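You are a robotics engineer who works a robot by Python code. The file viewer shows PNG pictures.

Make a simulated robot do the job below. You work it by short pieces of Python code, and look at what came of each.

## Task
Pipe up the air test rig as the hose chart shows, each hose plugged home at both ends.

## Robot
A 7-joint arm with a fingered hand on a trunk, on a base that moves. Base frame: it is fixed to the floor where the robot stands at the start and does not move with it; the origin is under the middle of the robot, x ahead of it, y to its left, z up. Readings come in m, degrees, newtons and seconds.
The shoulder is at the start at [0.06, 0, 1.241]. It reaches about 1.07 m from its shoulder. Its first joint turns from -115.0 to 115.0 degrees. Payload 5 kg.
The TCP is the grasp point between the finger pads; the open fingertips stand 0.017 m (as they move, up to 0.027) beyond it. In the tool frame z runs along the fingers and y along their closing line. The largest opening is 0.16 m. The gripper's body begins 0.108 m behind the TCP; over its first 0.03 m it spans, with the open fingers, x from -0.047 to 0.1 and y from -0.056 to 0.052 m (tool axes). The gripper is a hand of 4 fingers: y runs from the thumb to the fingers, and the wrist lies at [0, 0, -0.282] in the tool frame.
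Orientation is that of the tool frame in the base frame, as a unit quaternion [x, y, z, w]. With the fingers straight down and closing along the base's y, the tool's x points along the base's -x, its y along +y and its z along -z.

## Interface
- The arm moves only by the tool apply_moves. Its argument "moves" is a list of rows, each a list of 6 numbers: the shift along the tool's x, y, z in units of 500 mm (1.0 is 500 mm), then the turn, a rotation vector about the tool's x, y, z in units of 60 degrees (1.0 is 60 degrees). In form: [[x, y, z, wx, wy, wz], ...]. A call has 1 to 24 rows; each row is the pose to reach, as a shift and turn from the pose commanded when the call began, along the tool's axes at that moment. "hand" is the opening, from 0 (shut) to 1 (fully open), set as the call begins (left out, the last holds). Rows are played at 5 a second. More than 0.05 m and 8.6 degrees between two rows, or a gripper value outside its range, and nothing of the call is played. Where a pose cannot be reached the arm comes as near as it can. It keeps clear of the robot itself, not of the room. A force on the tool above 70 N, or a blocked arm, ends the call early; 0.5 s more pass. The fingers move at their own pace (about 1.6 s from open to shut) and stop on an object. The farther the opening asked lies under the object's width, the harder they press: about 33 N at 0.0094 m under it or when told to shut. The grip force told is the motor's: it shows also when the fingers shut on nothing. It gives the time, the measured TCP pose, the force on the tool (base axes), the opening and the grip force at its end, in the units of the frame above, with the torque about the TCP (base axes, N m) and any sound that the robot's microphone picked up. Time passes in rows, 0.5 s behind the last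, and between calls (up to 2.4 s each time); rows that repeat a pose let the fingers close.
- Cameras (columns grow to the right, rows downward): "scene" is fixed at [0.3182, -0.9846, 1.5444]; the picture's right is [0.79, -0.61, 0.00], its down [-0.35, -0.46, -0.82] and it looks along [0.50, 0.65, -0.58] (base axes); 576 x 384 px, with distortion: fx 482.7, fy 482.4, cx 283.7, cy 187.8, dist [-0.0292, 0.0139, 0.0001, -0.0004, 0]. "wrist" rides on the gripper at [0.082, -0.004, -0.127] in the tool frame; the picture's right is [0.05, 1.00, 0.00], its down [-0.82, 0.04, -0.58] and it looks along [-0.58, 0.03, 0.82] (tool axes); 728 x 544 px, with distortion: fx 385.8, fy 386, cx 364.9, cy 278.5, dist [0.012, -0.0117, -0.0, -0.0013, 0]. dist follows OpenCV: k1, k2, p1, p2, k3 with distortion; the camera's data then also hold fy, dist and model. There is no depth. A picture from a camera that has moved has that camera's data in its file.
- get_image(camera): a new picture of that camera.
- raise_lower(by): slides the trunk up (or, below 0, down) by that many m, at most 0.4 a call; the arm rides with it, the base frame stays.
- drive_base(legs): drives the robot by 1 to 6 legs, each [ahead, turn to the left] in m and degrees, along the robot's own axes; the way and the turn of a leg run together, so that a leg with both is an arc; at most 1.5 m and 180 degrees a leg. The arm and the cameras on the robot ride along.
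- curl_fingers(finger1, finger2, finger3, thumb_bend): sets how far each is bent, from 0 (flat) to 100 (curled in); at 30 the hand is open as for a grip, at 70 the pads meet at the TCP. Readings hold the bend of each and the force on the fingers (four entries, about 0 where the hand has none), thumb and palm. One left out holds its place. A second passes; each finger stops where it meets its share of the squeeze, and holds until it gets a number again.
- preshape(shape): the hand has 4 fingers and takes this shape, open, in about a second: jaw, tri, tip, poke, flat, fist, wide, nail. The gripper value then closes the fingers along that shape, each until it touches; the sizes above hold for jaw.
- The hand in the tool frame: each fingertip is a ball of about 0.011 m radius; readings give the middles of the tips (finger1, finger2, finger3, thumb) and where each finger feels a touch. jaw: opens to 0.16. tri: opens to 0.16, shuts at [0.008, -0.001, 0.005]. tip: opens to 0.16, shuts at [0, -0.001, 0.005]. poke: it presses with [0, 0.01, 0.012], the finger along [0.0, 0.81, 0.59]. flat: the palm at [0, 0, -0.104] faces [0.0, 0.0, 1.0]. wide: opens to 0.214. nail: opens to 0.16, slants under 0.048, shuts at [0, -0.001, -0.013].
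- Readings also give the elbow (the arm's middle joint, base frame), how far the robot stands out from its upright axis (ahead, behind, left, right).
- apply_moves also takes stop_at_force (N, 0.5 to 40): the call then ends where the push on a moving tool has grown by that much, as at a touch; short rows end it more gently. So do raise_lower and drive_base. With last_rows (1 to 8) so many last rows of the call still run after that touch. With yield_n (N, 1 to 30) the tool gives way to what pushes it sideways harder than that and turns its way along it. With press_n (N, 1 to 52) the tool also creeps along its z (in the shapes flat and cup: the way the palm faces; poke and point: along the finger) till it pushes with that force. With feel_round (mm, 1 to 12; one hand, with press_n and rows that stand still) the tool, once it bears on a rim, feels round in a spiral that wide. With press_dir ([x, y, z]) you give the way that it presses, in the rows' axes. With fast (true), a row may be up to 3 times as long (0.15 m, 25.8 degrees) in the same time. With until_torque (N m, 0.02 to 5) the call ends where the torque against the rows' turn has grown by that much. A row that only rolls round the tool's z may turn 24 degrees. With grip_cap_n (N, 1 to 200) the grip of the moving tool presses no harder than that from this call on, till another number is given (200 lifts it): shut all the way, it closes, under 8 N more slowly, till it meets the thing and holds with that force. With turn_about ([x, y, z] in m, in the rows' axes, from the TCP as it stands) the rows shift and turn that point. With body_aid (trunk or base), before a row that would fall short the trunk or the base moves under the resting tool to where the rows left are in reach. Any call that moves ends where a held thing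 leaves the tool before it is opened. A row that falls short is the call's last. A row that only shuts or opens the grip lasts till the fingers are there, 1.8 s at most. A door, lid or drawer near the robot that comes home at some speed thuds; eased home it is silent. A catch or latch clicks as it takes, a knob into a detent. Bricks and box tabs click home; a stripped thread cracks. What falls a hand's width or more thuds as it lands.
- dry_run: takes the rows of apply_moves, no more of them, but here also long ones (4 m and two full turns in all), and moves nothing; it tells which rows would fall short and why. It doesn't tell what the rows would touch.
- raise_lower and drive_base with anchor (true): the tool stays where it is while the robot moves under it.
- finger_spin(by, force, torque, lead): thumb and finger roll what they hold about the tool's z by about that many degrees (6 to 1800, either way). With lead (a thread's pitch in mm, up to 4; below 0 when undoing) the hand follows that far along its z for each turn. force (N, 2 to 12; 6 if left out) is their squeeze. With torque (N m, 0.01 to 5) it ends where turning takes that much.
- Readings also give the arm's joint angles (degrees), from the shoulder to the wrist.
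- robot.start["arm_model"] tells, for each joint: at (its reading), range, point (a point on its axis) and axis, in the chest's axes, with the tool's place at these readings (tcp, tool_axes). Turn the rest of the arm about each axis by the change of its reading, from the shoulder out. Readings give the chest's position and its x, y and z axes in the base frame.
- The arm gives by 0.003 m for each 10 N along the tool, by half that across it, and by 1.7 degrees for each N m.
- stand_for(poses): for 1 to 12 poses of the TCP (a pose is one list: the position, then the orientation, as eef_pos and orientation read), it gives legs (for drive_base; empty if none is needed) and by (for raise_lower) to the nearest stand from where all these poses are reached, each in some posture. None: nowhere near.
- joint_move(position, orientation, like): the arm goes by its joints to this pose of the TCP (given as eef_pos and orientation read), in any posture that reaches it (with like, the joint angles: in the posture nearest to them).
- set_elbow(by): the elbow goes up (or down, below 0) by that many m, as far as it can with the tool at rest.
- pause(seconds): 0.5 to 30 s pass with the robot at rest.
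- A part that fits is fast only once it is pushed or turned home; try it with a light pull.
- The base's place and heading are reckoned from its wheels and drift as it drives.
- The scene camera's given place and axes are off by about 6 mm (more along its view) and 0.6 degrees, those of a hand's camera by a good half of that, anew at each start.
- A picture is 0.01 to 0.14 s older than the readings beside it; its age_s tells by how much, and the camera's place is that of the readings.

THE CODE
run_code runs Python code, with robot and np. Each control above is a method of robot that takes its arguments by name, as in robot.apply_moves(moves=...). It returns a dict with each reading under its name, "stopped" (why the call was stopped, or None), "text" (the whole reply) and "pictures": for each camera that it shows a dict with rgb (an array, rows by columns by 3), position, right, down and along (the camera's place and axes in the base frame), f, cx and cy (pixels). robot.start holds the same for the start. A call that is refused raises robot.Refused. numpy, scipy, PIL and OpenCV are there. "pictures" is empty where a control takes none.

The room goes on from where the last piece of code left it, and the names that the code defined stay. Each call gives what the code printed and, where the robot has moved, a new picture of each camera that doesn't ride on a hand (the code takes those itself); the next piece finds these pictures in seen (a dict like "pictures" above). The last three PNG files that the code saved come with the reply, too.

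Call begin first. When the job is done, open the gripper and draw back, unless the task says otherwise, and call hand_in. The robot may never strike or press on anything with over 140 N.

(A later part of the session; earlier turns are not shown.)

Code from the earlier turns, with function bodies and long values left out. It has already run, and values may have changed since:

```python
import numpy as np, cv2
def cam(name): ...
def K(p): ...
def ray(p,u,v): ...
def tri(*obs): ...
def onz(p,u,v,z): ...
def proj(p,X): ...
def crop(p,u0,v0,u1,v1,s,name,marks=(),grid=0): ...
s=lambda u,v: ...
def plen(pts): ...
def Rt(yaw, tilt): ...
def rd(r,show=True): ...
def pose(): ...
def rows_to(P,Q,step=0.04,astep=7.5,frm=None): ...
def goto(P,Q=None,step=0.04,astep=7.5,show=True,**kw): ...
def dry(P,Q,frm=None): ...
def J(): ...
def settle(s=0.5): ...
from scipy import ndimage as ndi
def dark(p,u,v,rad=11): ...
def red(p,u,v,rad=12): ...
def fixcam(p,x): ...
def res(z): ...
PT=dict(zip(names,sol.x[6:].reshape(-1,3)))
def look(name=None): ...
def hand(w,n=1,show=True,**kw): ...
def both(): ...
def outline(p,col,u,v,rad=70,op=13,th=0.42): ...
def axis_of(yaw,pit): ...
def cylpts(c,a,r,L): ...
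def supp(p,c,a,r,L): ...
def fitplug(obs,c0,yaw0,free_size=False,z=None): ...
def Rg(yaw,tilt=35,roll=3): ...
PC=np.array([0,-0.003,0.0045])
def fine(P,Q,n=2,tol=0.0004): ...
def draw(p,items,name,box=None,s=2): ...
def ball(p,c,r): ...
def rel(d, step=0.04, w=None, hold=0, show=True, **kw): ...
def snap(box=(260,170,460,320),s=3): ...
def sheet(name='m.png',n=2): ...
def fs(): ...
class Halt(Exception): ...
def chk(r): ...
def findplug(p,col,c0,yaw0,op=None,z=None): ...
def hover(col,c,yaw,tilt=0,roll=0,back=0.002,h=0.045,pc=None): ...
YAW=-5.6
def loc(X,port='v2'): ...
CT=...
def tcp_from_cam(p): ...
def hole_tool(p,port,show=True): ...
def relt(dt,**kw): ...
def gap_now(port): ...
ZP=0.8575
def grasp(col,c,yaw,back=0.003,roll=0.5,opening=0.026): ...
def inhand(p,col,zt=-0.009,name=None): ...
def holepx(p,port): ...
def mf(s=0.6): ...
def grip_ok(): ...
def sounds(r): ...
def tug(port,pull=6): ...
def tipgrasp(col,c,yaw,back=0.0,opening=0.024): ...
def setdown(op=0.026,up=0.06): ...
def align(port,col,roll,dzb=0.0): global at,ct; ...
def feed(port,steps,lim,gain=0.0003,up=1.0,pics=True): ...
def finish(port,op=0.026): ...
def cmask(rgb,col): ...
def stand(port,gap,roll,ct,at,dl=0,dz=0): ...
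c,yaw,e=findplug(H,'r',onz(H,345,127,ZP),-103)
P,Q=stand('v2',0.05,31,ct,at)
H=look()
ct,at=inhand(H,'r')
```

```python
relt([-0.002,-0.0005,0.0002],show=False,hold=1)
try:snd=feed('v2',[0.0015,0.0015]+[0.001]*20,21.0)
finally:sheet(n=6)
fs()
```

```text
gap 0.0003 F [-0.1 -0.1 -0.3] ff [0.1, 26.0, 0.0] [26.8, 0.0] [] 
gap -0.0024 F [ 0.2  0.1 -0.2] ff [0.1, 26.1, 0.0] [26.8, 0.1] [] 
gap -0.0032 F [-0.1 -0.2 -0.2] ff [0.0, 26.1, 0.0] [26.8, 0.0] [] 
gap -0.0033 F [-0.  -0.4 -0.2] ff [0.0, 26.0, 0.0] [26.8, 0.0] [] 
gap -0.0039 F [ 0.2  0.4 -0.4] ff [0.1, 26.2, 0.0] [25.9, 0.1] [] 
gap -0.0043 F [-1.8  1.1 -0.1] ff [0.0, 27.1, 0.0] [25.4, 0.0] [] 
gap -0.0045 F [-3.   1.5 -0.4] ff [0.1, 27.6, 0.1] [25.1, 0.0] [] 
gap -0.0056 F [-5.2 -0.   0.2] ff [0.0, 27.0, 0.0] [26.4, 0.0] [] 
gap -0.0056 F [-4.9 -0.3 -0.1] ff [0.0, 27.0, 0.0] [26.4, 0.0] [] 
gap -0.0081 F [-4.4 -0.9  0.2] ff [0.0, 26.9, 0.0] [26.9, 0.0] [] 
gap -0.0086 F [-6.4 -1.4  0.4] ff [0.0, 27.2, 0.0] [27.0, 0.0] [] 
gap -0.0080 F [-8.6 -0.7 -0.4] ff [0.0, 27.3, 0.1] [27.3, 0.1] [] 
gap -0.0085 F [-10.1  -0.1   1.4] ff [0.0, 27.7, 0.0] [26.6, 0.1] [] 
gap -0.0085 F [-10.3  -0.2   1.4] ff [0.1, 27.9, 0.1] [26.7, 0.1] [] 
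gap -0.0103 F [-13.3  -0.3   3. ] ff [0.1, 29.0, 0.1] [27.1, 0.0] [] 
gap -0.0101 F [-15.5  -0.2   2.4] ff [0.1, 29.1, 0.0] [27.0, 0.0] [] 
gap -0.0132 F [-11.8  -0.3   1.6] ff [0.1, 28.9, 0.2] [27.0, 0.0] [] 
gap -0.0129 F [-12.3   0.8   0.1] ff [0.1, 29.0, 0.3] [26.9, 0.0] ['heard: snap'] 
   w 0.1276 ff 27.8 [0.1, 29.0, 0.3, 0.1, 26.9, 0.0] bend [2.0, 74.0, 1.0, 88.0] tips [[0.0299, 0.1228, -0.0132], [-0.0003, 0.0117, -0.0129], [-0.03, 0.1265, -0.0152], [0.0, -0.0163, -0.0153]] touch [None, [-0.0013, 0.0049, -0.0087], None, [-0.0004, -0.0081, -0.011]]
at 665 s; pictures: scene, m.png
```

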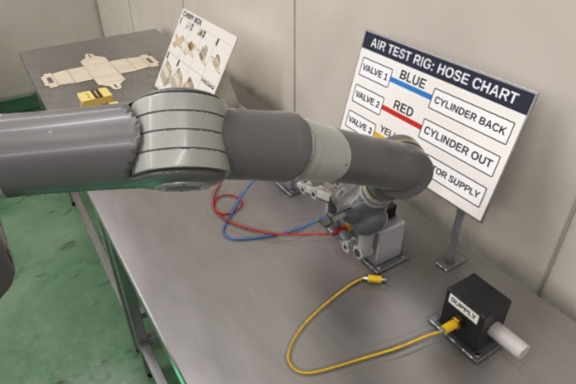

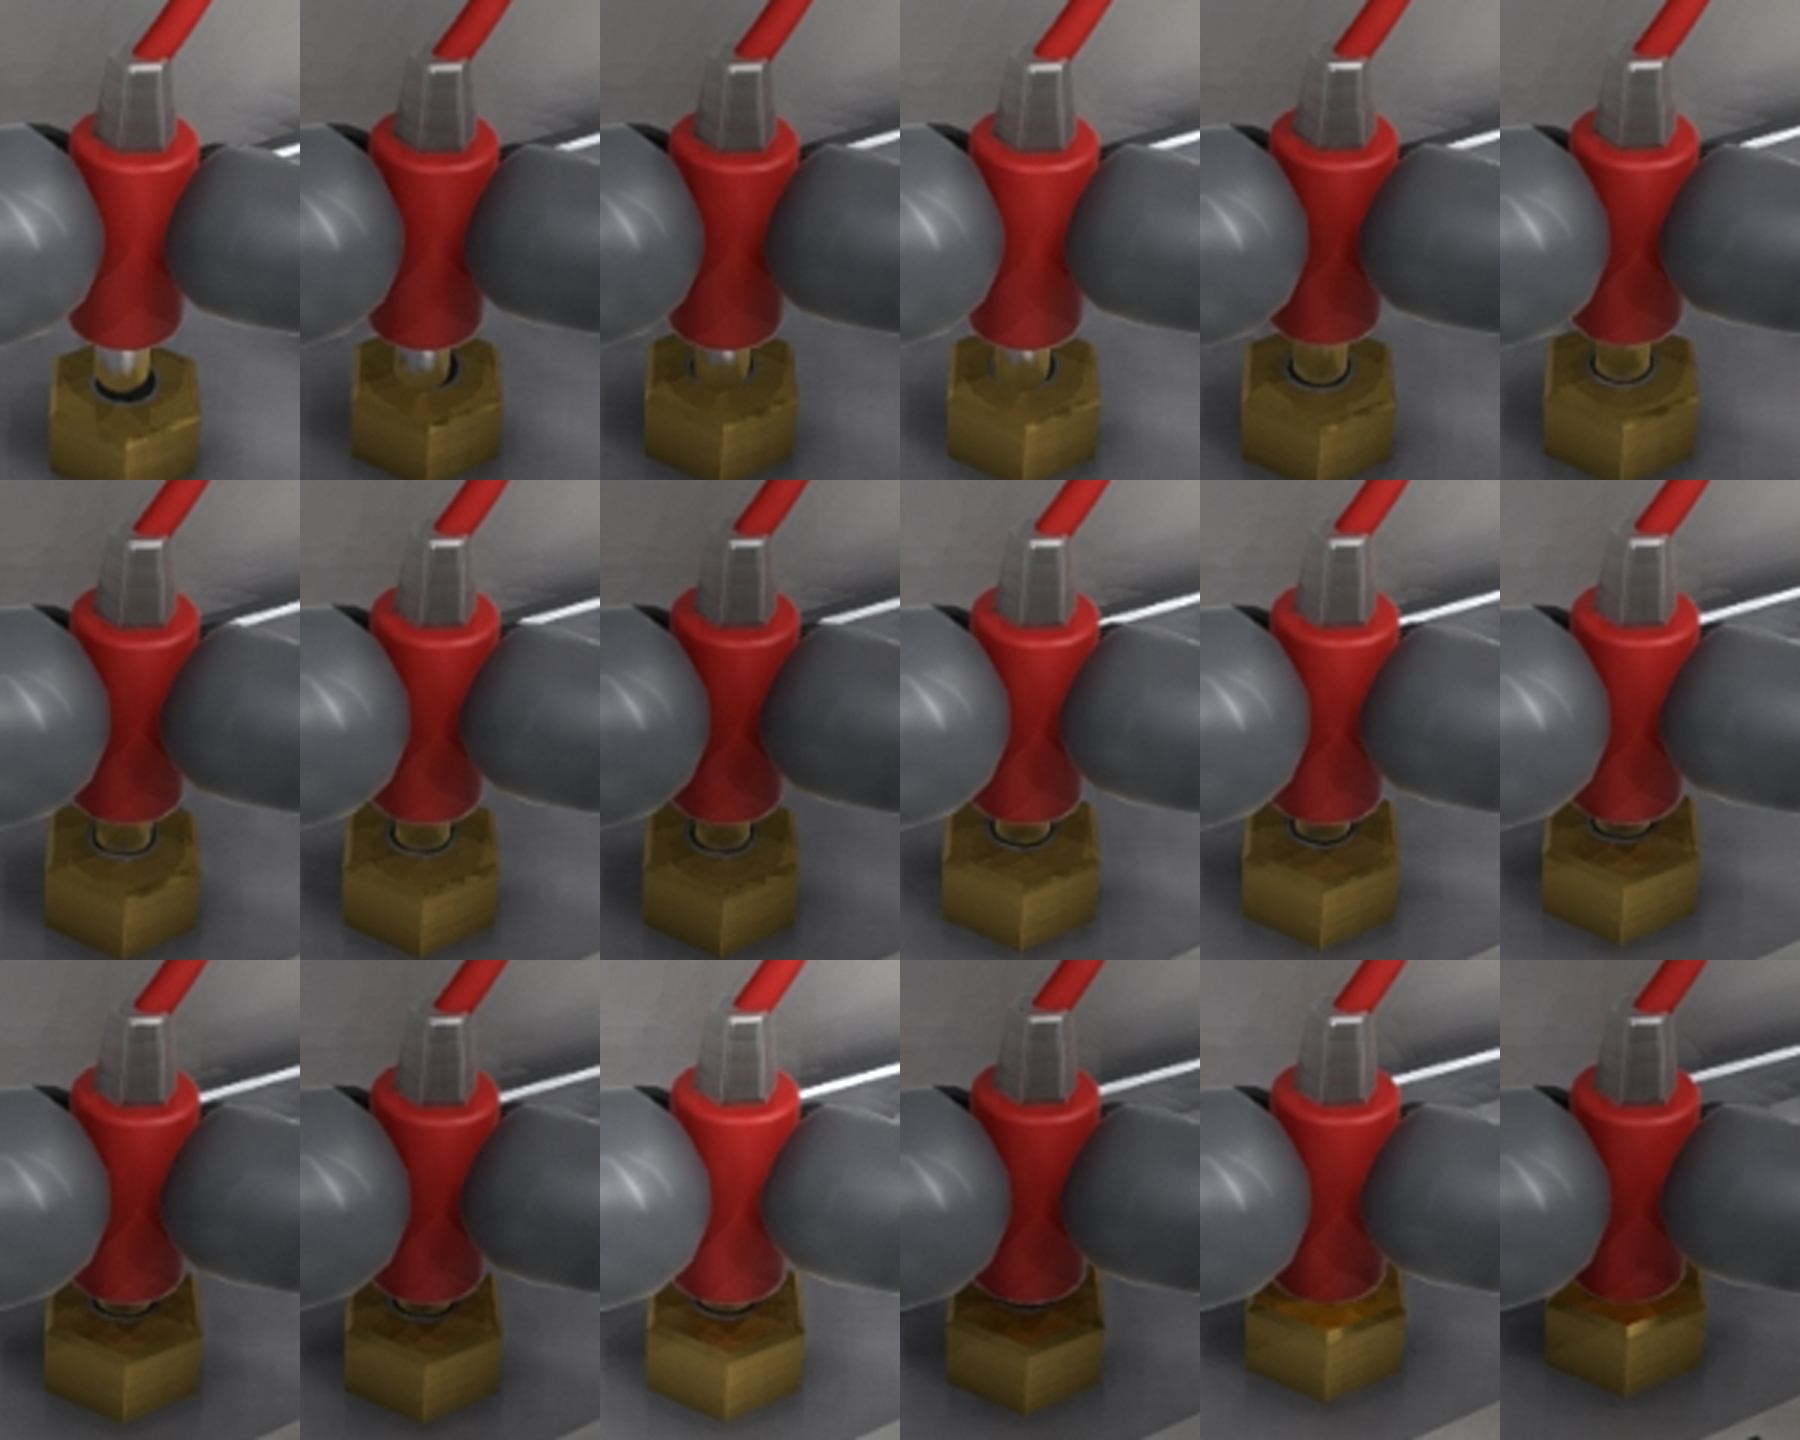

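```python
finish('v2')
chk(goto([0.80,-0.50,1.0],Rg(YAW,0,0)))
chk(goto([0.80,-0.55,0.96],Rg(YAW,0,0)));settle();H=look();draw(H,[],'h2.png')
```

```text
gap -0.0152 F [-12.1  -0.5   1.6] ff [0.0, 28.7, 0.5] [27.3, 0.1] [] 
gap -0.0153 F [-15.5  -0.6  -0.1] ff [0.1, 28.4, 0.6] [27.8, 0.0] [] 
gap -0.0155 F [-19.6  -1.3   0.6] ff [0.1, 28.0, 0.6] [28.5, 0.0] [] 
pull: gap -0.0141 F [ 8.3 -0.2  0. ]
rest: gap -0.0142 F [ 1.1 -1.9  0.4]
t 684.7 p [0.8523, -0.4238, 0.9648] F [-0.3, 0.4, -0.6] T [-0.01, 0.01, 0.0] w 0.0274 ff 0.1 stop None ["joints allow a turn about the tool's z of: [360.0, -60.0]"]
t 686.7 p [0.8001, -0.5003, 1.0026] F [0.3, -0.4, -0.7] T [-0.03, 0.02, 0.0] w 0.0274 ff 0.0 stop None ["joints allow a turn about the tool's z of: [360.0, -80.0]"]
t 687.5 p [0.7999, -0.5484, 0.9563] F [-0.6, -0.5, 0.1] T [0.01, -0.03, 0.03] w 0.0274 ff 0.0 stop None ["joints allow a turn about the tool's z of: [360.0, -70.0]"]
at 688 s; pictures: scene, m.png, h.png, h2.png
```

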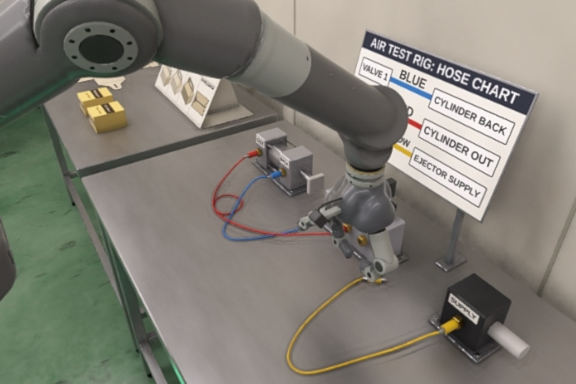

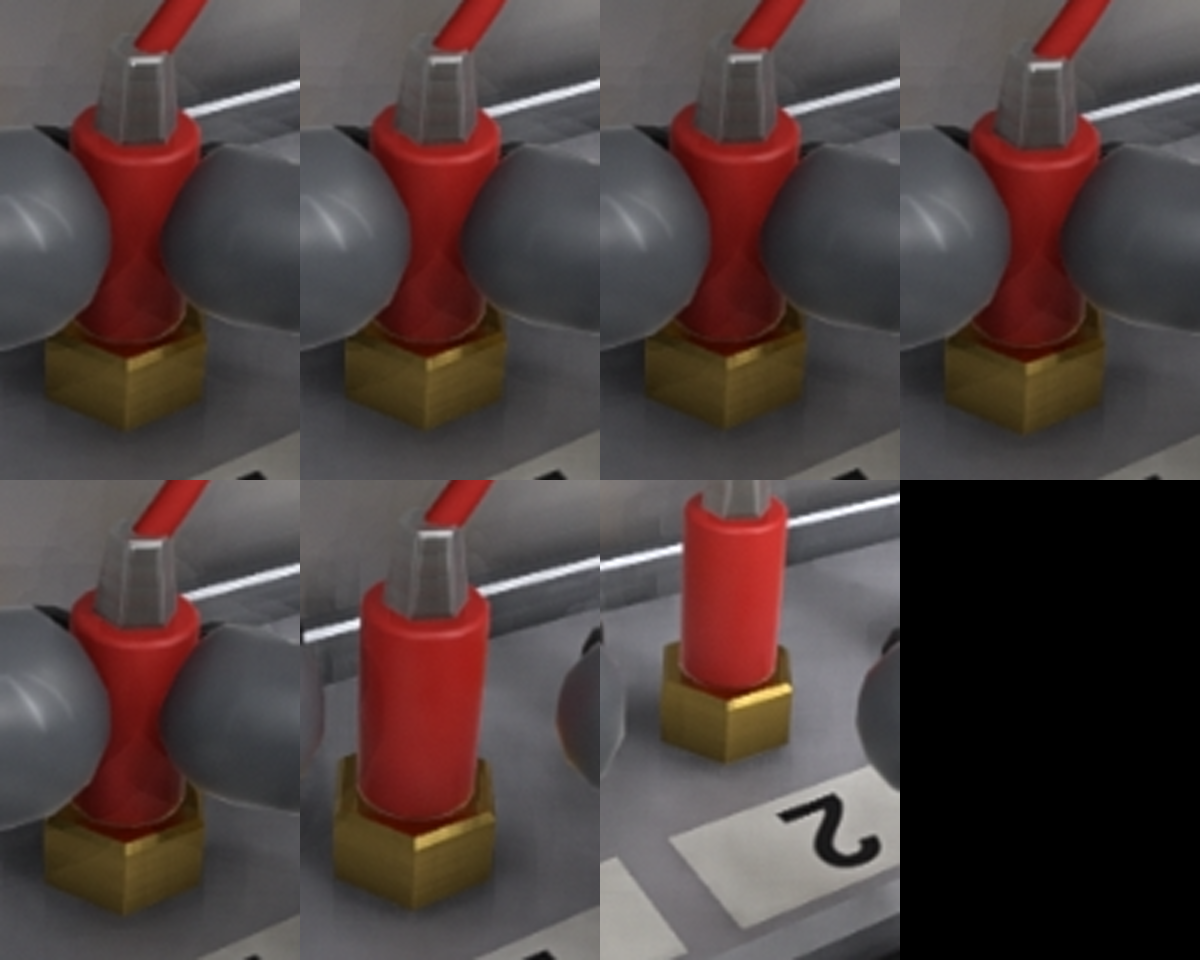

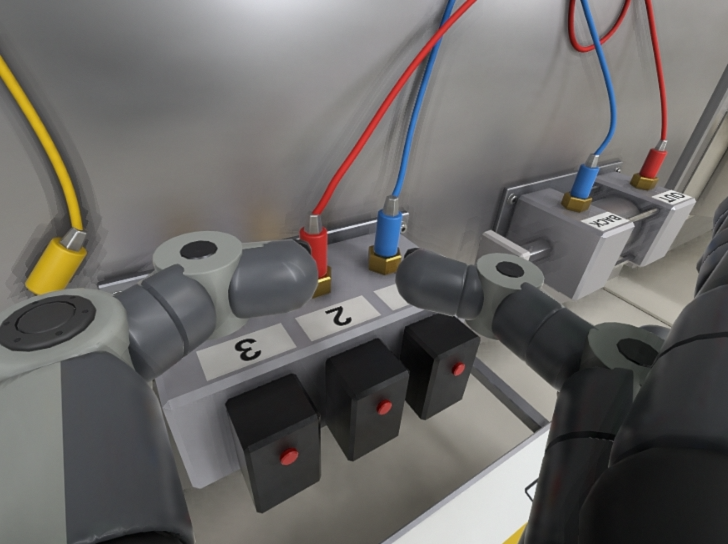

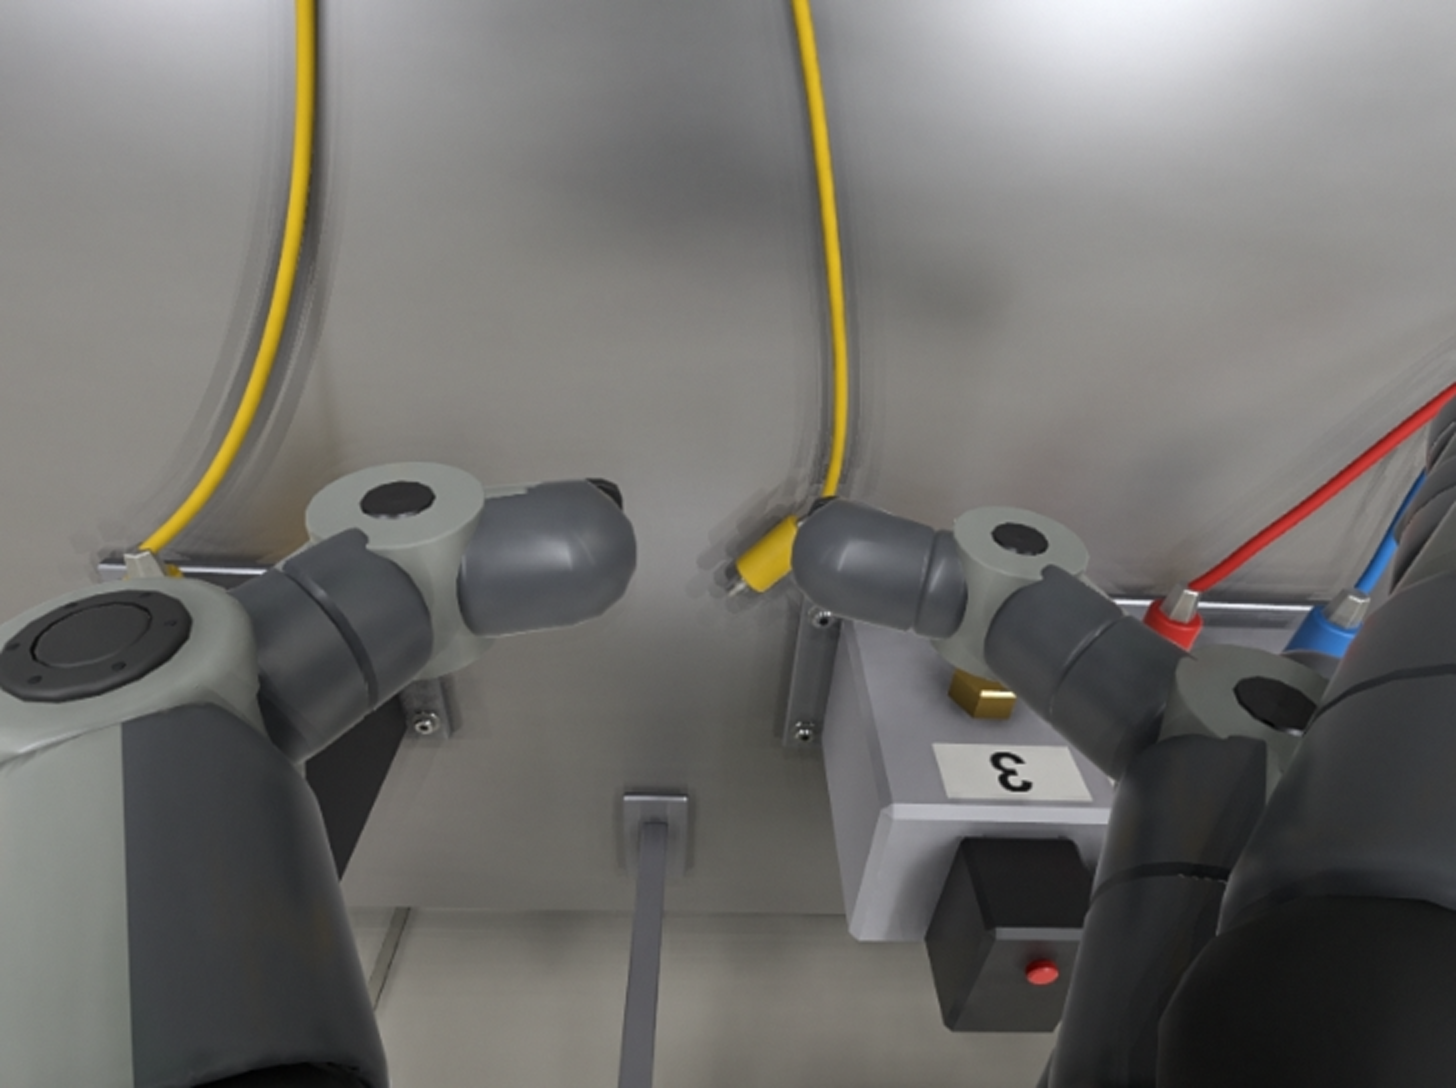

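```python
chk(goto([0.66,-0.60,0.99],Rg(YAW,0,0)))
rd(robot.preshape(shape='tip'),False);hand(0.005,show=False)
chk(goto([0.70,-0.61,0.96],Rg(YAW,-12,0)));settle();H=look();draw(H,[],'h.png')
m=cmask(H['rgb'],'y')>0.6;pts=np.argwhere(m)[::6]
W=np.array([onz(H,u,v,0.853) for v,u in pts]);i=W[:,0].argmin();print('apex',W[i])
for x in np.arange(0.58,0.80,0.02):
    s=W[np.abs(W[:,0]-x)<0.003]
    if len(s):print(round(x,2),s[:,1].min().round(3),s[:,1].max().round(3))
```

```text
t 689.2 p [0.6623, -0.6006, 0.9912] F [0.3, 0.3, -0.6] T [-0.06, 0.01, -0.01] w 0.0274 ff 0.1 stop None ["joints allow a turn about the tool's z of: [360.0, -70.0]"]
t 694.3 p [0.697, -0.6095, 0.9589] F [-0.1, 0.7, 0.8] T [-0.01, -0.03, -0.02] w 0.0049 ff 0.0 stop None ["joints allow a turn about the tool's z of: [360.0, -60.0]"]
apex [ 0.6256 -0.5915  0.853 ]
0.64 -0.616 -0.56
0.66 -0.627 -0.546
0.68 -0.634 -0.538
0.7 -0.64 -0.53
0.72 -0.529 -0.525
0.74 -0.525 -0.521
0.76 -0.52 -0.518
0.8 -0.682 -0.678
at 695 s; pictures: scene, h.png
```

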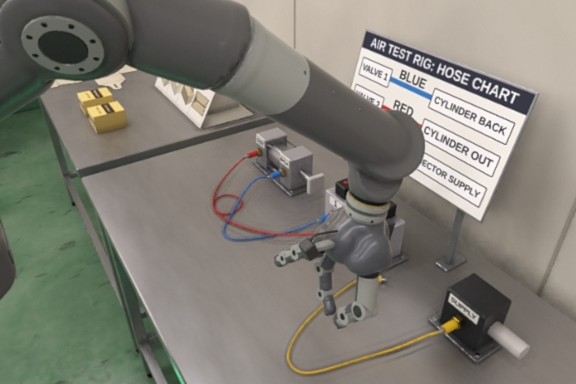

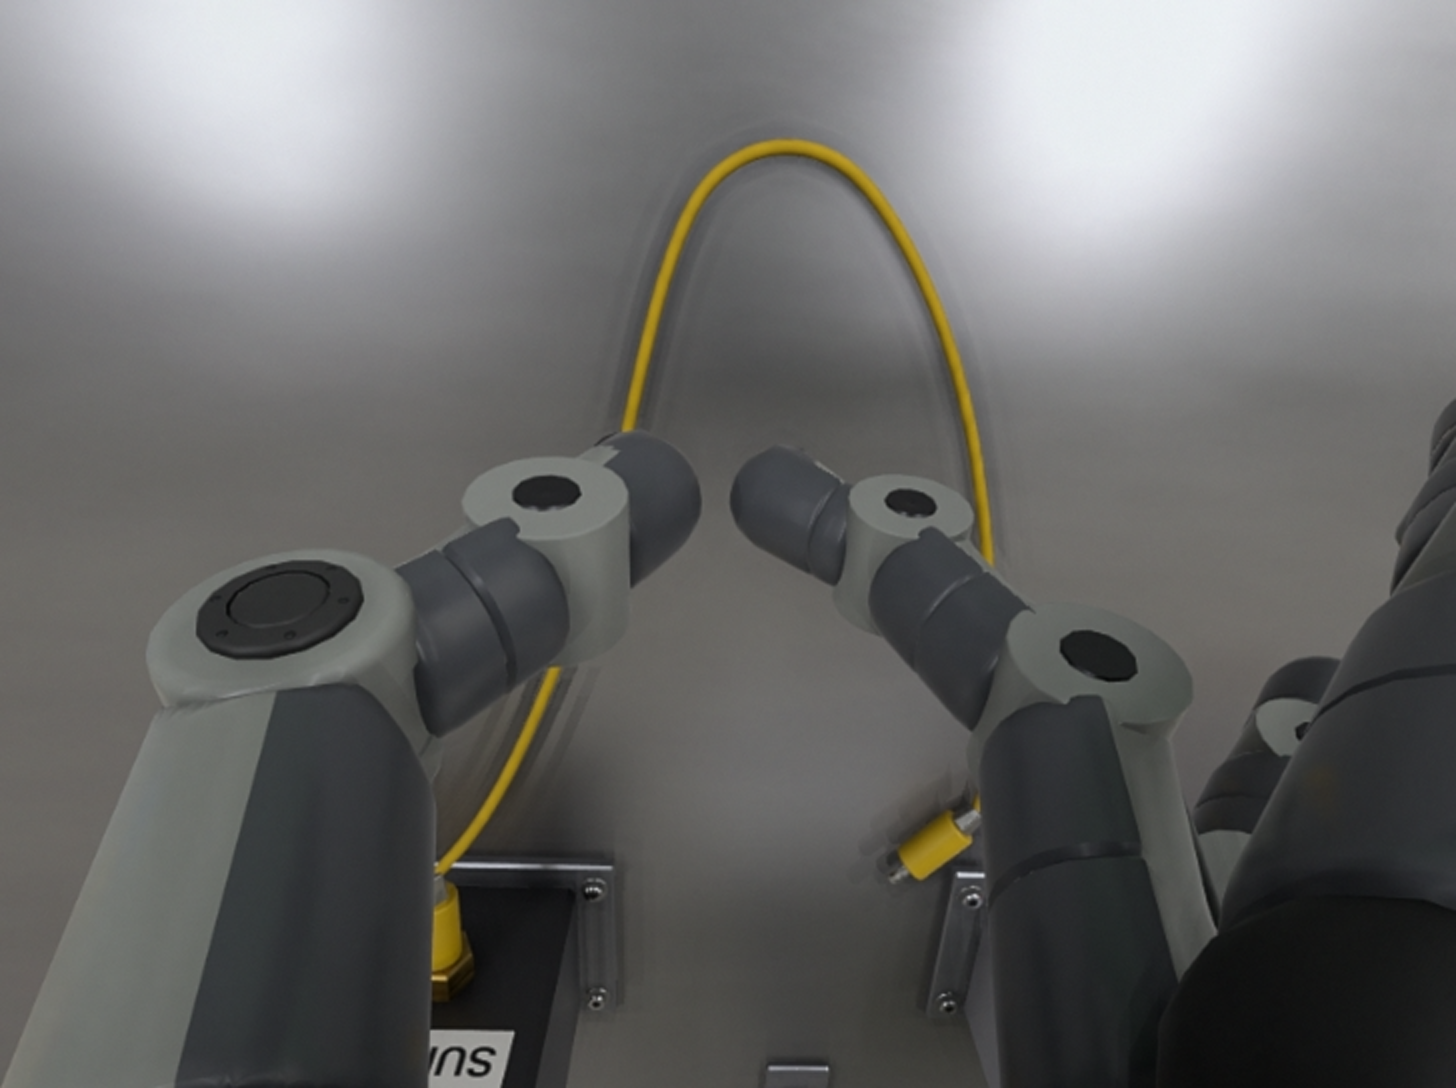

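```python
Q=Rg(YAW,0,2)
chk(goto(np.array([0.675,-0.587,0.885])-Q.apply(PC),Q,step=0.02,stop_at_force=4))
r=rel([0,0,-0.03],step=0.002,stop_at_force=2.5);fs()
rel([0,0,0.0008],show=False,hold=1);print(mf())
r=rel([-0.075,-0.008,0],step=0.005,stop_at_force=4);settle();fs();H=look('h1.png')
if not r['stopped']:
    r=rel([-0.04,-0.004,0],step=0.005,stop_at_force=4);settle();fs()
H=look('h2.png')
```

```text
t 698.4 p [0.6764, -0.583, 0.8892] F [0.5, -0.2, -0.6] T [-0.03, -0.01, -0.03] w 0.0049 ff 0.2 stop None ["joints allow a turn about the tool's z of: [360.0, -80.0]"]
t 701.3 p [0.6743, -0.5865, 0.8692] F [-0.4, -0.4, 1.1] T [-0.05, 0.0, 0.0] w 0.0048 ff 0.0 stop stopped in row 12: the force on the tool changed by as much as was asked; the commanded pose now lies on the row's line, as far along as the tool got ['touch: [-, -, -, [0.0032, -0.0164, 0.0191]]', "joints allow a turn about the tool's z of: [360.0, -80.0]", "stopped in row 12: the force on the tool changed by as much as was asked; the commanded pose now lies on the row's line, as far along as the tool got"]
   w 0.0048 ff 0.0 [0.1, 0.1, 0.0, 0.0, 1.1, 0.0] bend [1.0, 69.0, 1.0, 69.0] tips [[0.0302, 0.1248, -0.0155], [0.0, 0.0135, 0.0071], [-0.0299, 0.1235, -0.0138], [0.0005, -0.0148, 0.0038]] touch [None, None, None, [0.0032, -0.0164, 0.0191]]
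[-0.0148  0.0488  0.1   ]
t 705.9 p [0.613, -0.5934, 0.8719] F [-0.2, 0.5, 0.2] T [-0.01, -0.01, 0.01] w 0.004 ff 0.0 stop stopped in row 15: the force on the tool changed by as much as was asked; the commanded pose now lies on the row's line, as far along as the tool got ["joints allow a turn about the tool's z of: [360.0, -80.0]", "stopped in row 15: the force on the tool changed by as much as was asked; the commanded pose now lies on the row's line, as far along as the tool got"]
   w 0.0055 ff 0.1 [0.1, 0.0, 0.1, 0.0, 0.1, 0.0] bend [1.0, 69.0, 1.0, 68.0] tips [[0.0302, 0.1248, -0.0155], [0.0, 0.0135, 0.0071], [-0.0299, 0.1235, -0.0138], [0.0002, -0.0162, 0.0041]] touch None
at 706 s; pictures: scene, h1.png, h2.png
```

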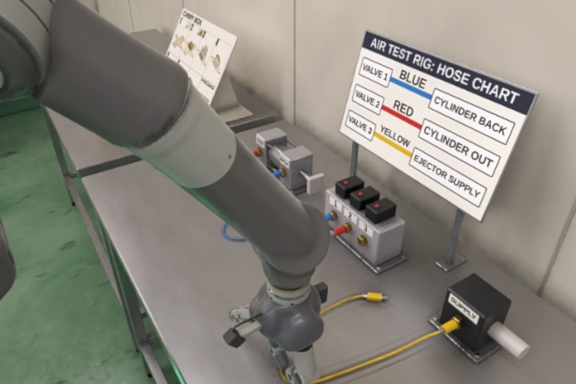

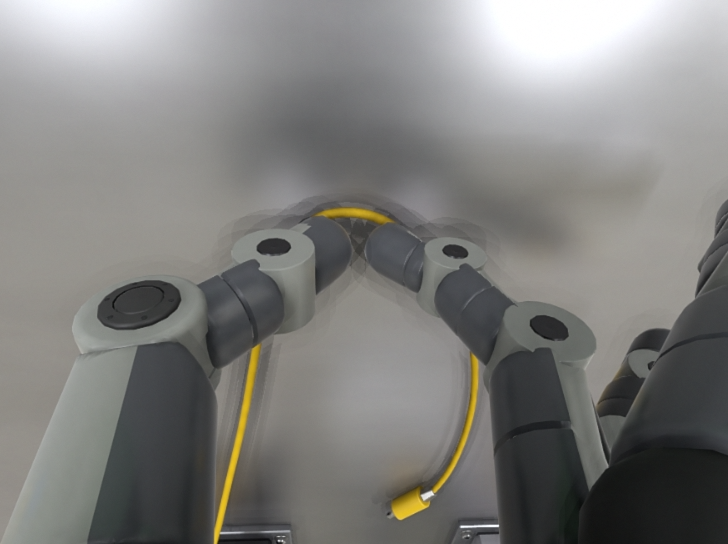

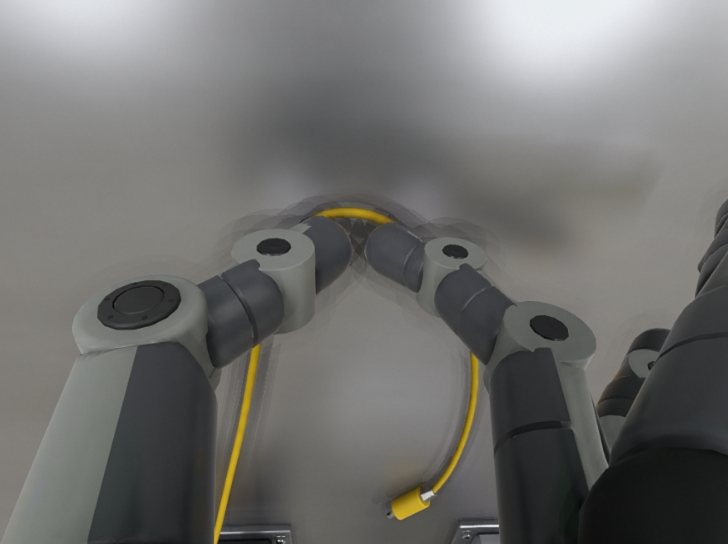

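```python
rel([0.015,0,0.0],step=0.005,show=False);chk(rel([0,0,0.05],step=0.015,show=False))
chk(goto([0.70,-0.61,0.96],Rg(YAW,-12,0)));settle();H=look();draw(H,[],'h.png',s=1)
m=cmask(H['rgb'],'y')>0.6;pts=np.argwhere(m)[::4]
W=np.array([onz(H,u,v,0.853) for v,u in pts]);i=W[:,0].argmin();print('apex',W[i])
for x in np.arange(0.60,0.86,0.02):
    s=W[np.abs(W[:,0]-x)<0.003]
    if len(s):print(round(x,2),s[:,1].min().round(3),s[:,1].max().round(3))
```

```text
t 709.7 p [0.7, -0.6092, 0.9601] F [0.5, 0.1, -0.1] T [0.03, 0.0, -0.02] w 0.0039 ff 0.0 stop None ["joints allow a turn about the tool's z of: [360.0, -60.0]"]
apex [ 0.6138 -0.6043  0.853 ]
0.62 -0.625 -0.58
0.64 -0.643 -0.562
0.66 -0.653 -0.551
0.68 -0.661 -0.542
0.7 -0.668 -0.534
0.72 -0.67 -0.529
0.74 -0.529 -0.525
0.76 -0.525 -0.524
0.82 -0.707 -0.702
0.84 -0.715 -0.527
at 710 s; pictures: scene, h.png
```

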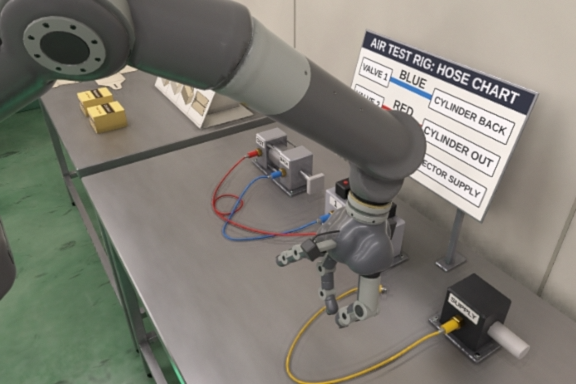

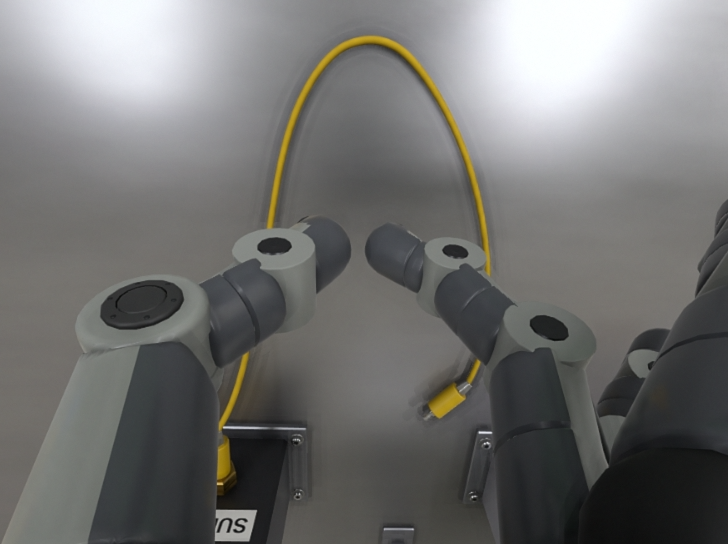

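```python
Q=Rg(-40,0,1)
chk(goto(np.array([0.735,-0.575,0.885])-Q.apply(PC),Q,step=0.02,stop_at_force=4))
r=rel([0,0,-0.03],step=0.002,stop_at_force=2.5,show=False);fs()
rel([0,0,0.0008],show=False,hold=1)
r=rel([-0.045,0.065,0],step=0.005,stop_at_force=4);settle();H=look('h1.png')
if not r['stopped']:
    r=rel([-0.075,0.02,0],step=0.005,stop_at_force=4);settle();fs()
H=look('h2.png')
```

```text
t 714.1 p [0.7364, -0.569, 0.8914] F [-0.5, -0.1, -0.3] T [0.01, -0.02, -0.01] w 0.0039 ff 0.0 stop None ["joints allow a turn about the tool's z of: [330.0, -110.0]"]
   w 0.0043 ff 0.0 [0.0, 0.0, 0.1, 0.1, 0.6, 0.0] bend [2.0, 69.0, 1.0, 69.0] tips [[0.0302, 0.1248, -0.0155], [0.0, 0.0135, 0.0071], [-0.0299, 0.1235, -0.0138], [0.0002, -0.0162, 0.0041]] touch [None, None, None, [-0.0073, -0.0182, 0.0193]]
t 721.3 p [0.6901, -0.5067, 0.8701] F [0.4, -0.4, 1.8] T [-0.01, -0.01, 0.03] w 0.0053 ff 0.2 stop None ["joints allow a turn about the tool's z of: [320.0, -130.0]"]
t 725.3 p [0.6297, -0.4901, 0.8707] F [-1.1, -0.6, 1.4] T [-0.01, 0.03, 0.0] w 0.005 ff 0.2 stop stopped in row 15: the force on the tool changed by as much as was asked; the commanded pose now lies on the row's line, as far along as the tool got ["joints allow a turn about the tool's z of: [330.0, -130.0]", "stopped in row 15: the force on the tool changed by as much as was asked; the commanded pose now lies on the row's line, as far along as the tool got"]
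   w 0.0059 ff 0.1 [0.0, 0.0, 0.1, 0.1, 0.1, 0.1] bend [2.0, 69.0, 1.0, 68.0] tips [[0.0302, 0.1248, -0.0155], [-0.0004, 0.0121, 0.0059], [-0.0299, 0.1235, -0.0138], [0.0002, -0.0159, 0.004]] touch None
at 726 s; pictures: scene, h1.png, h2.png
```

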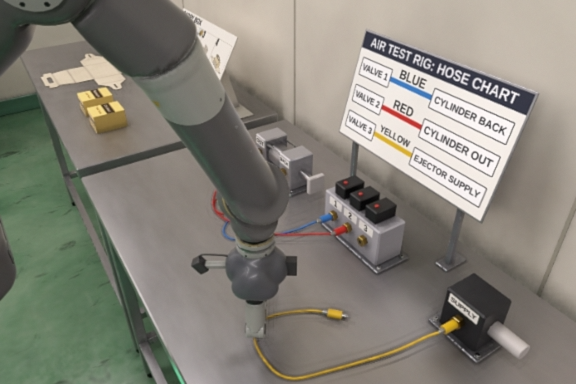

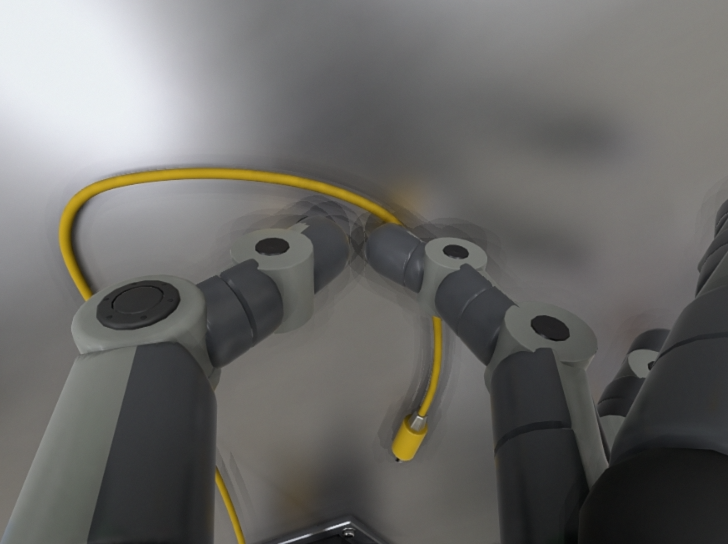

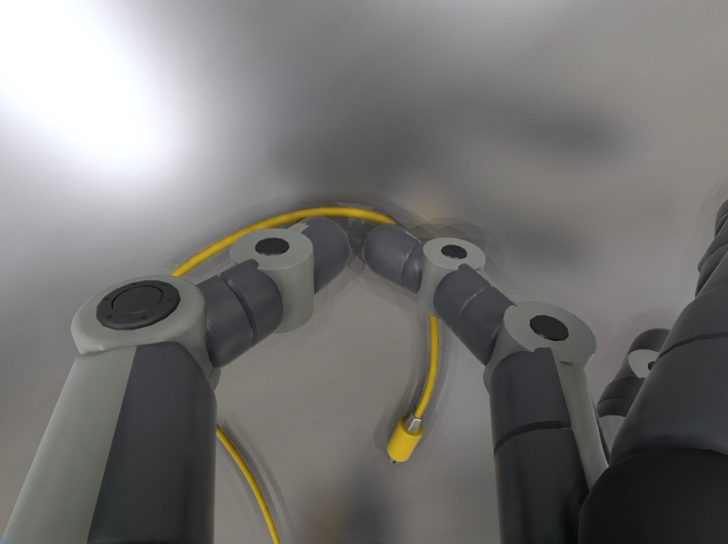

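```python
chk(rel([0,0,0.06],step=0.01,show=False))
chk(goto([0.73,-0.54,0.96],Rg(-50,0,0)))
rd(robot.preshape(shape='nail'),False);hand(0.026,show=False);settle()
H=look('h.png');S=cam('scene')
m=ndi.binary_opening(cmask(H['rgb'],'y')>0.6,np.ones((13,13)));lab,n=ndi.label(m);cs=ndi.center_of_mass(m,lab,range(1,n+1));print(cs)
cand=[onz(H,u,v,ZP) for v,u in cs];print(cand)
c0=min(cand,key=lambda x:np.hypot(x[0]-0.76,x[1]+0.56))
c,yaw,e=findplug(H,'y',c0,-55);print(c,yaw,e)
a=axis_of(np.radians(yaw),0);lt=np.array([-a[1],a[0],0])
print('idle tips vs v3',[loc(c-a*0.005+lt*0.128+a*s,'v3') for s in(-.03,.03)])
```

```text
t 728.5 p [0.7337, -0.5395, 0.9573] F [-0.1, -0.1, -0.9] T [-0.01, -0.04, -0.02] w 0.0048 ff 0.1 stop None ["joints allow a turn about the tool's z of: [340.0, -120.0]"]
[(np.float64(210.36958817317847), np.float64(477.8130939809926)), (np.float64(442.86980108499097), np.float64(332.4611211573237))]
[array([ 0.8089, -0.5119,  0.8575]), array([ 0.9085, -0.7736,  0.8575])]
[ 0.8082 -0.5112  0.8575] -50.94305682615174 0.5256875934135318
idle tips vs v3 [array([-0.0163,  0.0633, -0.0444]), array([ 0.0259,  0.0206, -0.0444])]
at 733 s; pictures: scene, h.png
```

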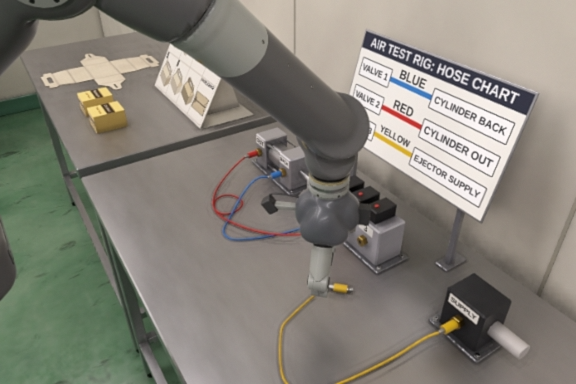

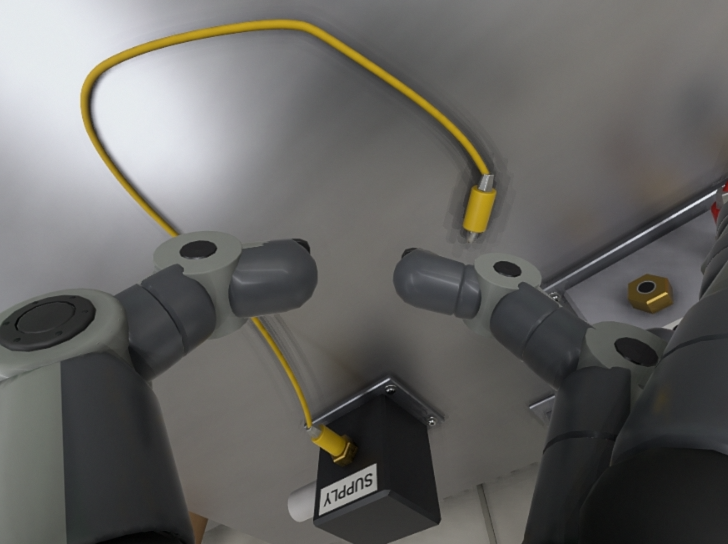

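```python
o,d=ray(CT,106,305);print('thumb knuckle',o+d*(0.016-o[0])/d[0])
chk(goto([0.70,-0.53,1.0],Rg(-110,0,0)))
rd(robot.preshape(shape='tip'),False);hand(0.024,show=False)
chk(goto([0.72,-0.53,0.99],Rg(-175,0,0)))
dry([0.80,-0.51,0.95],Rg(-231,0,0))
chk(goto([0.77,-0.53,0.96],Rg(-231,0,0)));J();settle();H=look('h.png')
c,yaw,e=findplug(H,'y',c,129);print(c,yaw,e,loc(c,'v3'))
```

```text
thumb knuckle [ 0.016  -0.0608 -0.0543]
t 735.1 p [0.6967, -0.531, 0.9995] F [-0.5, -0.2, 0.1] T [0.0, 0.0, 0.05] w 0.0257 ff 0.1 stop None ["joints allow a turn about the tool's z of: [300.0, -180.0]"]
t 741.1 p [0.7223, -0.5296, 0.99] F [0.5, -0.3, 0.1] T [0.01, 0.0, 0.0] w 0.0248 ff 0.1 stop None ["joints allow a turn about the tool's z of: [220.0, -250.0]"]
every row is in reach
fingertips at the last pose, as now bent (base frame): [[0.721, -0.612, 0.965], [0.782, -0.524, 0.945], [0.684, -0.565, 0.964], [0.818, -0.495, 0.947]]
t 743.1 p [0.7687, -0.529, 0.9613] F [0.2, 0.3, -0.2] T [0.0, 0.0, 0.01] w 0.0248 ff 0.1 stop None ["joints allow a turn about the tool's z of: [150.0, -300.0]"]
J [15.0, 44.2, -7.7, 91.7, -5.7, 51.8, 98.1] elbow [0.4993, -0.3895, 1.4936] base [0.1554, -0.2903, -2.7] chest [0.1582, -0.2877, 1.2439] out [0.705, 0.302, 0.345, 0.345]
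[ 0.8084 -0.5079  0.8575] 127.62606165175461 1.50023648540901 [-0.0829 -0.0483 -0.0444]
at 744 s; pictures: scene, h.png
```

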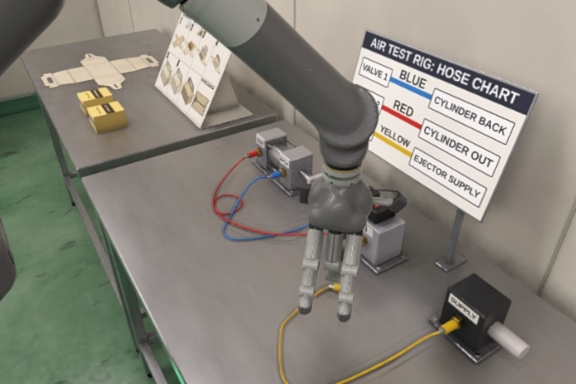

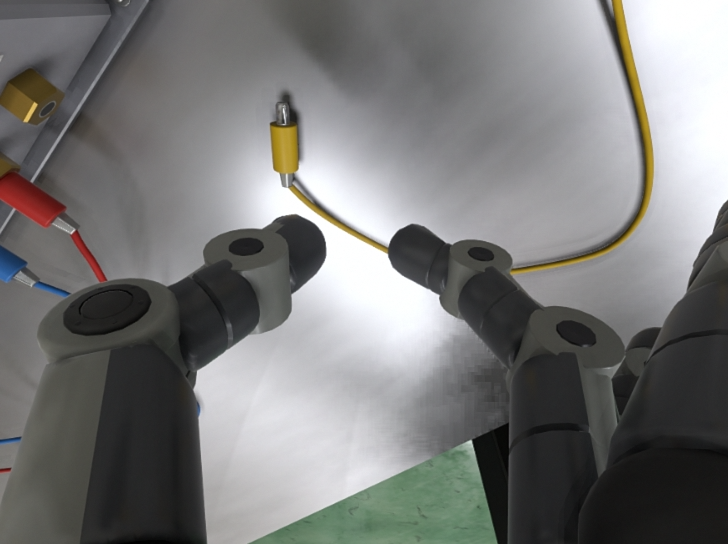

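```python
tipgrasp('y',c,yaw,back=0.0)
z=pose()[0][2]+0.002
chk(goto([0.715,-0.505,z],Rg(-160,0,0),step=0.006,astep=4));fs()
setdown();sheet(n=3)
chk(goto([0.70,-0.51,0.96],Rg(-160,0,0)));settle(2);H=look('h.png')
```

```text
plug [ 0.8065 -0.506   0.8575] 128.6 rms 2.05
corr [0.0004 0.0011 0.    ] yaw 0.6 rms 2.08
t 751.2 p [0.8058, -0.5081, 0.8692] F [-1.0, -0.7, 3.1] T [0.06, -0.05, 0.01] w 0.0239 ff 0.1 stop None ['mean force: [-0.68, 0.24, 2.56]', 'touch: [-, -, -, [0.001, -0.0272, 0.0189]]', "joints allow a turn about the tool's z of: [120.0, -310.0]"]
   w 0.0075 ff 5.3 [0.0, 4.7, 0.0, 0.0, 7.3, 0.0] bend [10.0, 68.0, 8.0, 68.0] tips [[0.0295, 0.1143, -0.0067], [0.0, 0.0133, 0.0063], [-0.0306, 0.1161, -0.0068], [0.0004, -0.0166, 0.0048]] touch [None, [-0.0003, 0.0067, 0.0097], None, [-0.0002, -0.0121, 0.012]]
   w 0.0073 ff 5.0 [0.0, 4.6, 0.0, 0.1, 4.5, 0.0] bend [8.0, 68.0, 10.0, 68.0] tips [[0.0299, 0.1169, -0.0081], [-0.0001, 0.0142, 0.0072], [-0.03, 0.113, -0.005], [0.0004, -0.0166, 0.0048]] touch [None, [-0.0003, 0.0068, 0.0088], None, [0.0007, -0.0075, 0.0096]]
t 758.1 p [0.7151, -0.5071, 0.8716] F [0.1, 0.7, -0.5] T [0.01, 0.01, -0.04] w 0.0073 ff 4.7 stop None ['touch: [-, [0.0001, 0.007, 0.0095], -, [0.0001, -0.0075, 0.009]]', "joints allow a turn about the tool's z of: [200.0, -250.0]"]
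   w 0.0073 ff 4.7 [0.1, 4.7, 0.0, 0.1, 4.5, 0.0] bend [8.0, 68.0, 10.0, 68.0] tips [[0.0299, 0.1169, -0.0081], [-0.0001, 0.0142, 0.0072], [-0.03, 0.113, -0.005], [0.0004, -0.0166, 0.0048]] touch [None, [0.0001, 0.007, 0.0095], None, [0.0001, -0.0075, 0.009]]
t 762.6 p [0.6982, -0.5116, 0.9622] F [0.4, -0.1, -0.8] T [0.04, 0.03, 0.02] w 0.0252 ff 0.1 stop None ["joints allow a turn about the tool's z of: [230.0, -240.0]"]
at 765 s; pictures: scene, h.png
```

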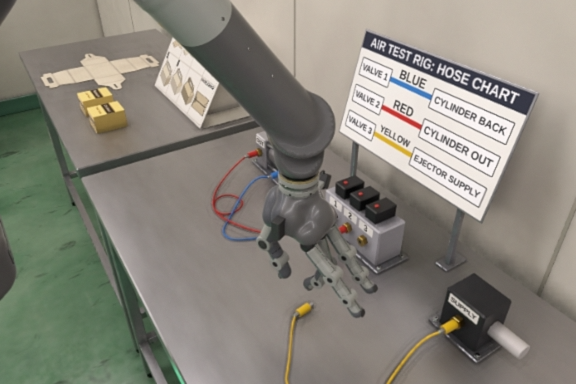

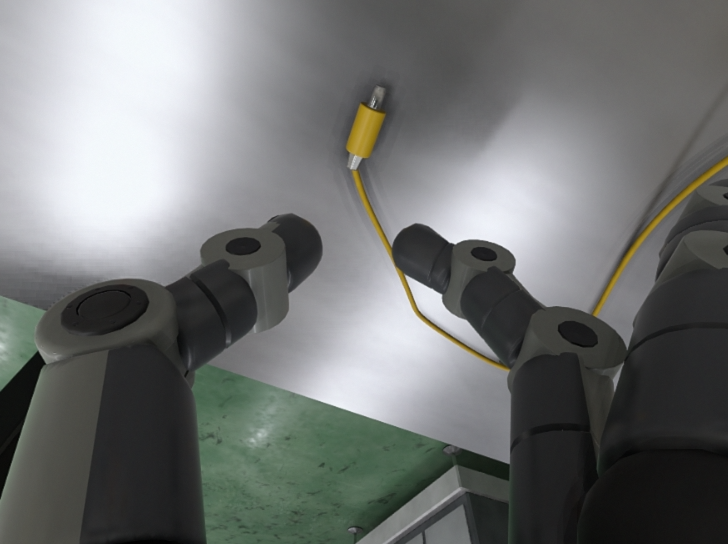

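```python
c,yaw,e=findplug(H,'y',onz(H,366,131,ZP),2);print(c,yaw,e)
chk(goto([0.69,-0.52,1.0],Rg(-85,0,0)))
rd(robot.preshape(shape='nail'),False);hand(0.026,show=False)
chk(goto([c[0]+0.0,c[1],0.96],Rg(yaw,0,0)));settle();H=look('h.png')
c,yaw,e=findplug(H,'y',c,yaw);print(c,yaw,e)
H=grasp('y',c,yaw,back=0.0045,roll=0.3);ct,at=inhand(H,'y',name='i.png');J()
```

```text
[ 0.7135 -0.5061  0.8575] 2.7106696786343636 0.9575981398577624
t 766.9 p [0.6917, -0.5195, 0.9975] F [0.5, 0.0, -0.2] T [-0.02, 0.04, -0.02] w 0.0252 ff 0.0 stop None ["joints allow a turn about the tool's z of: [320.0, -160.0]"]
t 773.8 p [0.7136, -0.5076, 0.9597] F [-0.6, -0.1, 0.0] T [-0.01, 0.03, -0.02] w 0.0268 ff 0.0 stop None ["joints allow a turn about the tool's z of: [360.0, -80.0]"]
[ 0.717  -0.5085  0.8575] 3.1499293084556506 0.42062229784544464
plug [ 0.7183 -0.509   0.8575] 2.7 rms 0.97
corr [0.0007 0.0017 0.    ] yaw 0.4 rms 1.19
t 782.0 p [0.7145, -0.5059, 0.8484] F [-0.1, 1.1, 2.6] T [-0.07, 0.0, 0.01] w 0.027 ff 0.1 stop None ['mean force: [0.1, 0.45, 2.86]', 'touch: [-, -, -, [0.0, -0.025, -0.0022]]', "joints allow a turn about the tool's z of: [360.0, -80.0]"]
   w 0.0094 ff 5.8 [3.2, 4.6, 3.9, 0.0, 5.4, 0.0] bend [11.0, 73.0, 9.0, 58.0] tips [[0.0295, 0.115, -0.0072], [-0.0005, 0.0142, -0.012], [-0.0298, 0.1153, -0.0073], [0.0, -0.0186, -0.0136]] touch [[0.0305, 0.1138, 0.0023], [-0.0003, 0.0055, -0.01], [-0.031, 0.1151, 0.002], [0.0, -0.0114, -0.0093]]
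   w 0.132 ff 26.7 [0.0, 26.4, 0.1, 0.0, 27.1, 0.0] bend [0.0, 74.0, 0.0, 87.0] tips [[0.0291, 0.1272, -0.0151], [-0.0004, 0.0127, -0.0112], [-0.0293, 0.1264, -0.0161], [-0.0004, -0.0171, -0.0148]] touch [None, [0.0003, 0.0052, -0.01], None, [0.0002, -0.0078, -0.0113]]
in hand [-0.005  -0.0034 -0.009 ] yaw -0.7 vmin,vmax,w 238.1 316.9 48.8
J [47.8, 55.6, 34.6, 102.4, -60.2, 44.4, -91.5] elbow [0.4498, -0.5364, 1.4371] base [0.1554, -0.2903, -2.7] chest [0.1577, -0.2878, 1.2447] out [0.627, 0.302, 0.345, 0.345]
at 789 s; pictures: scene, h.png, m.png, i.png
```

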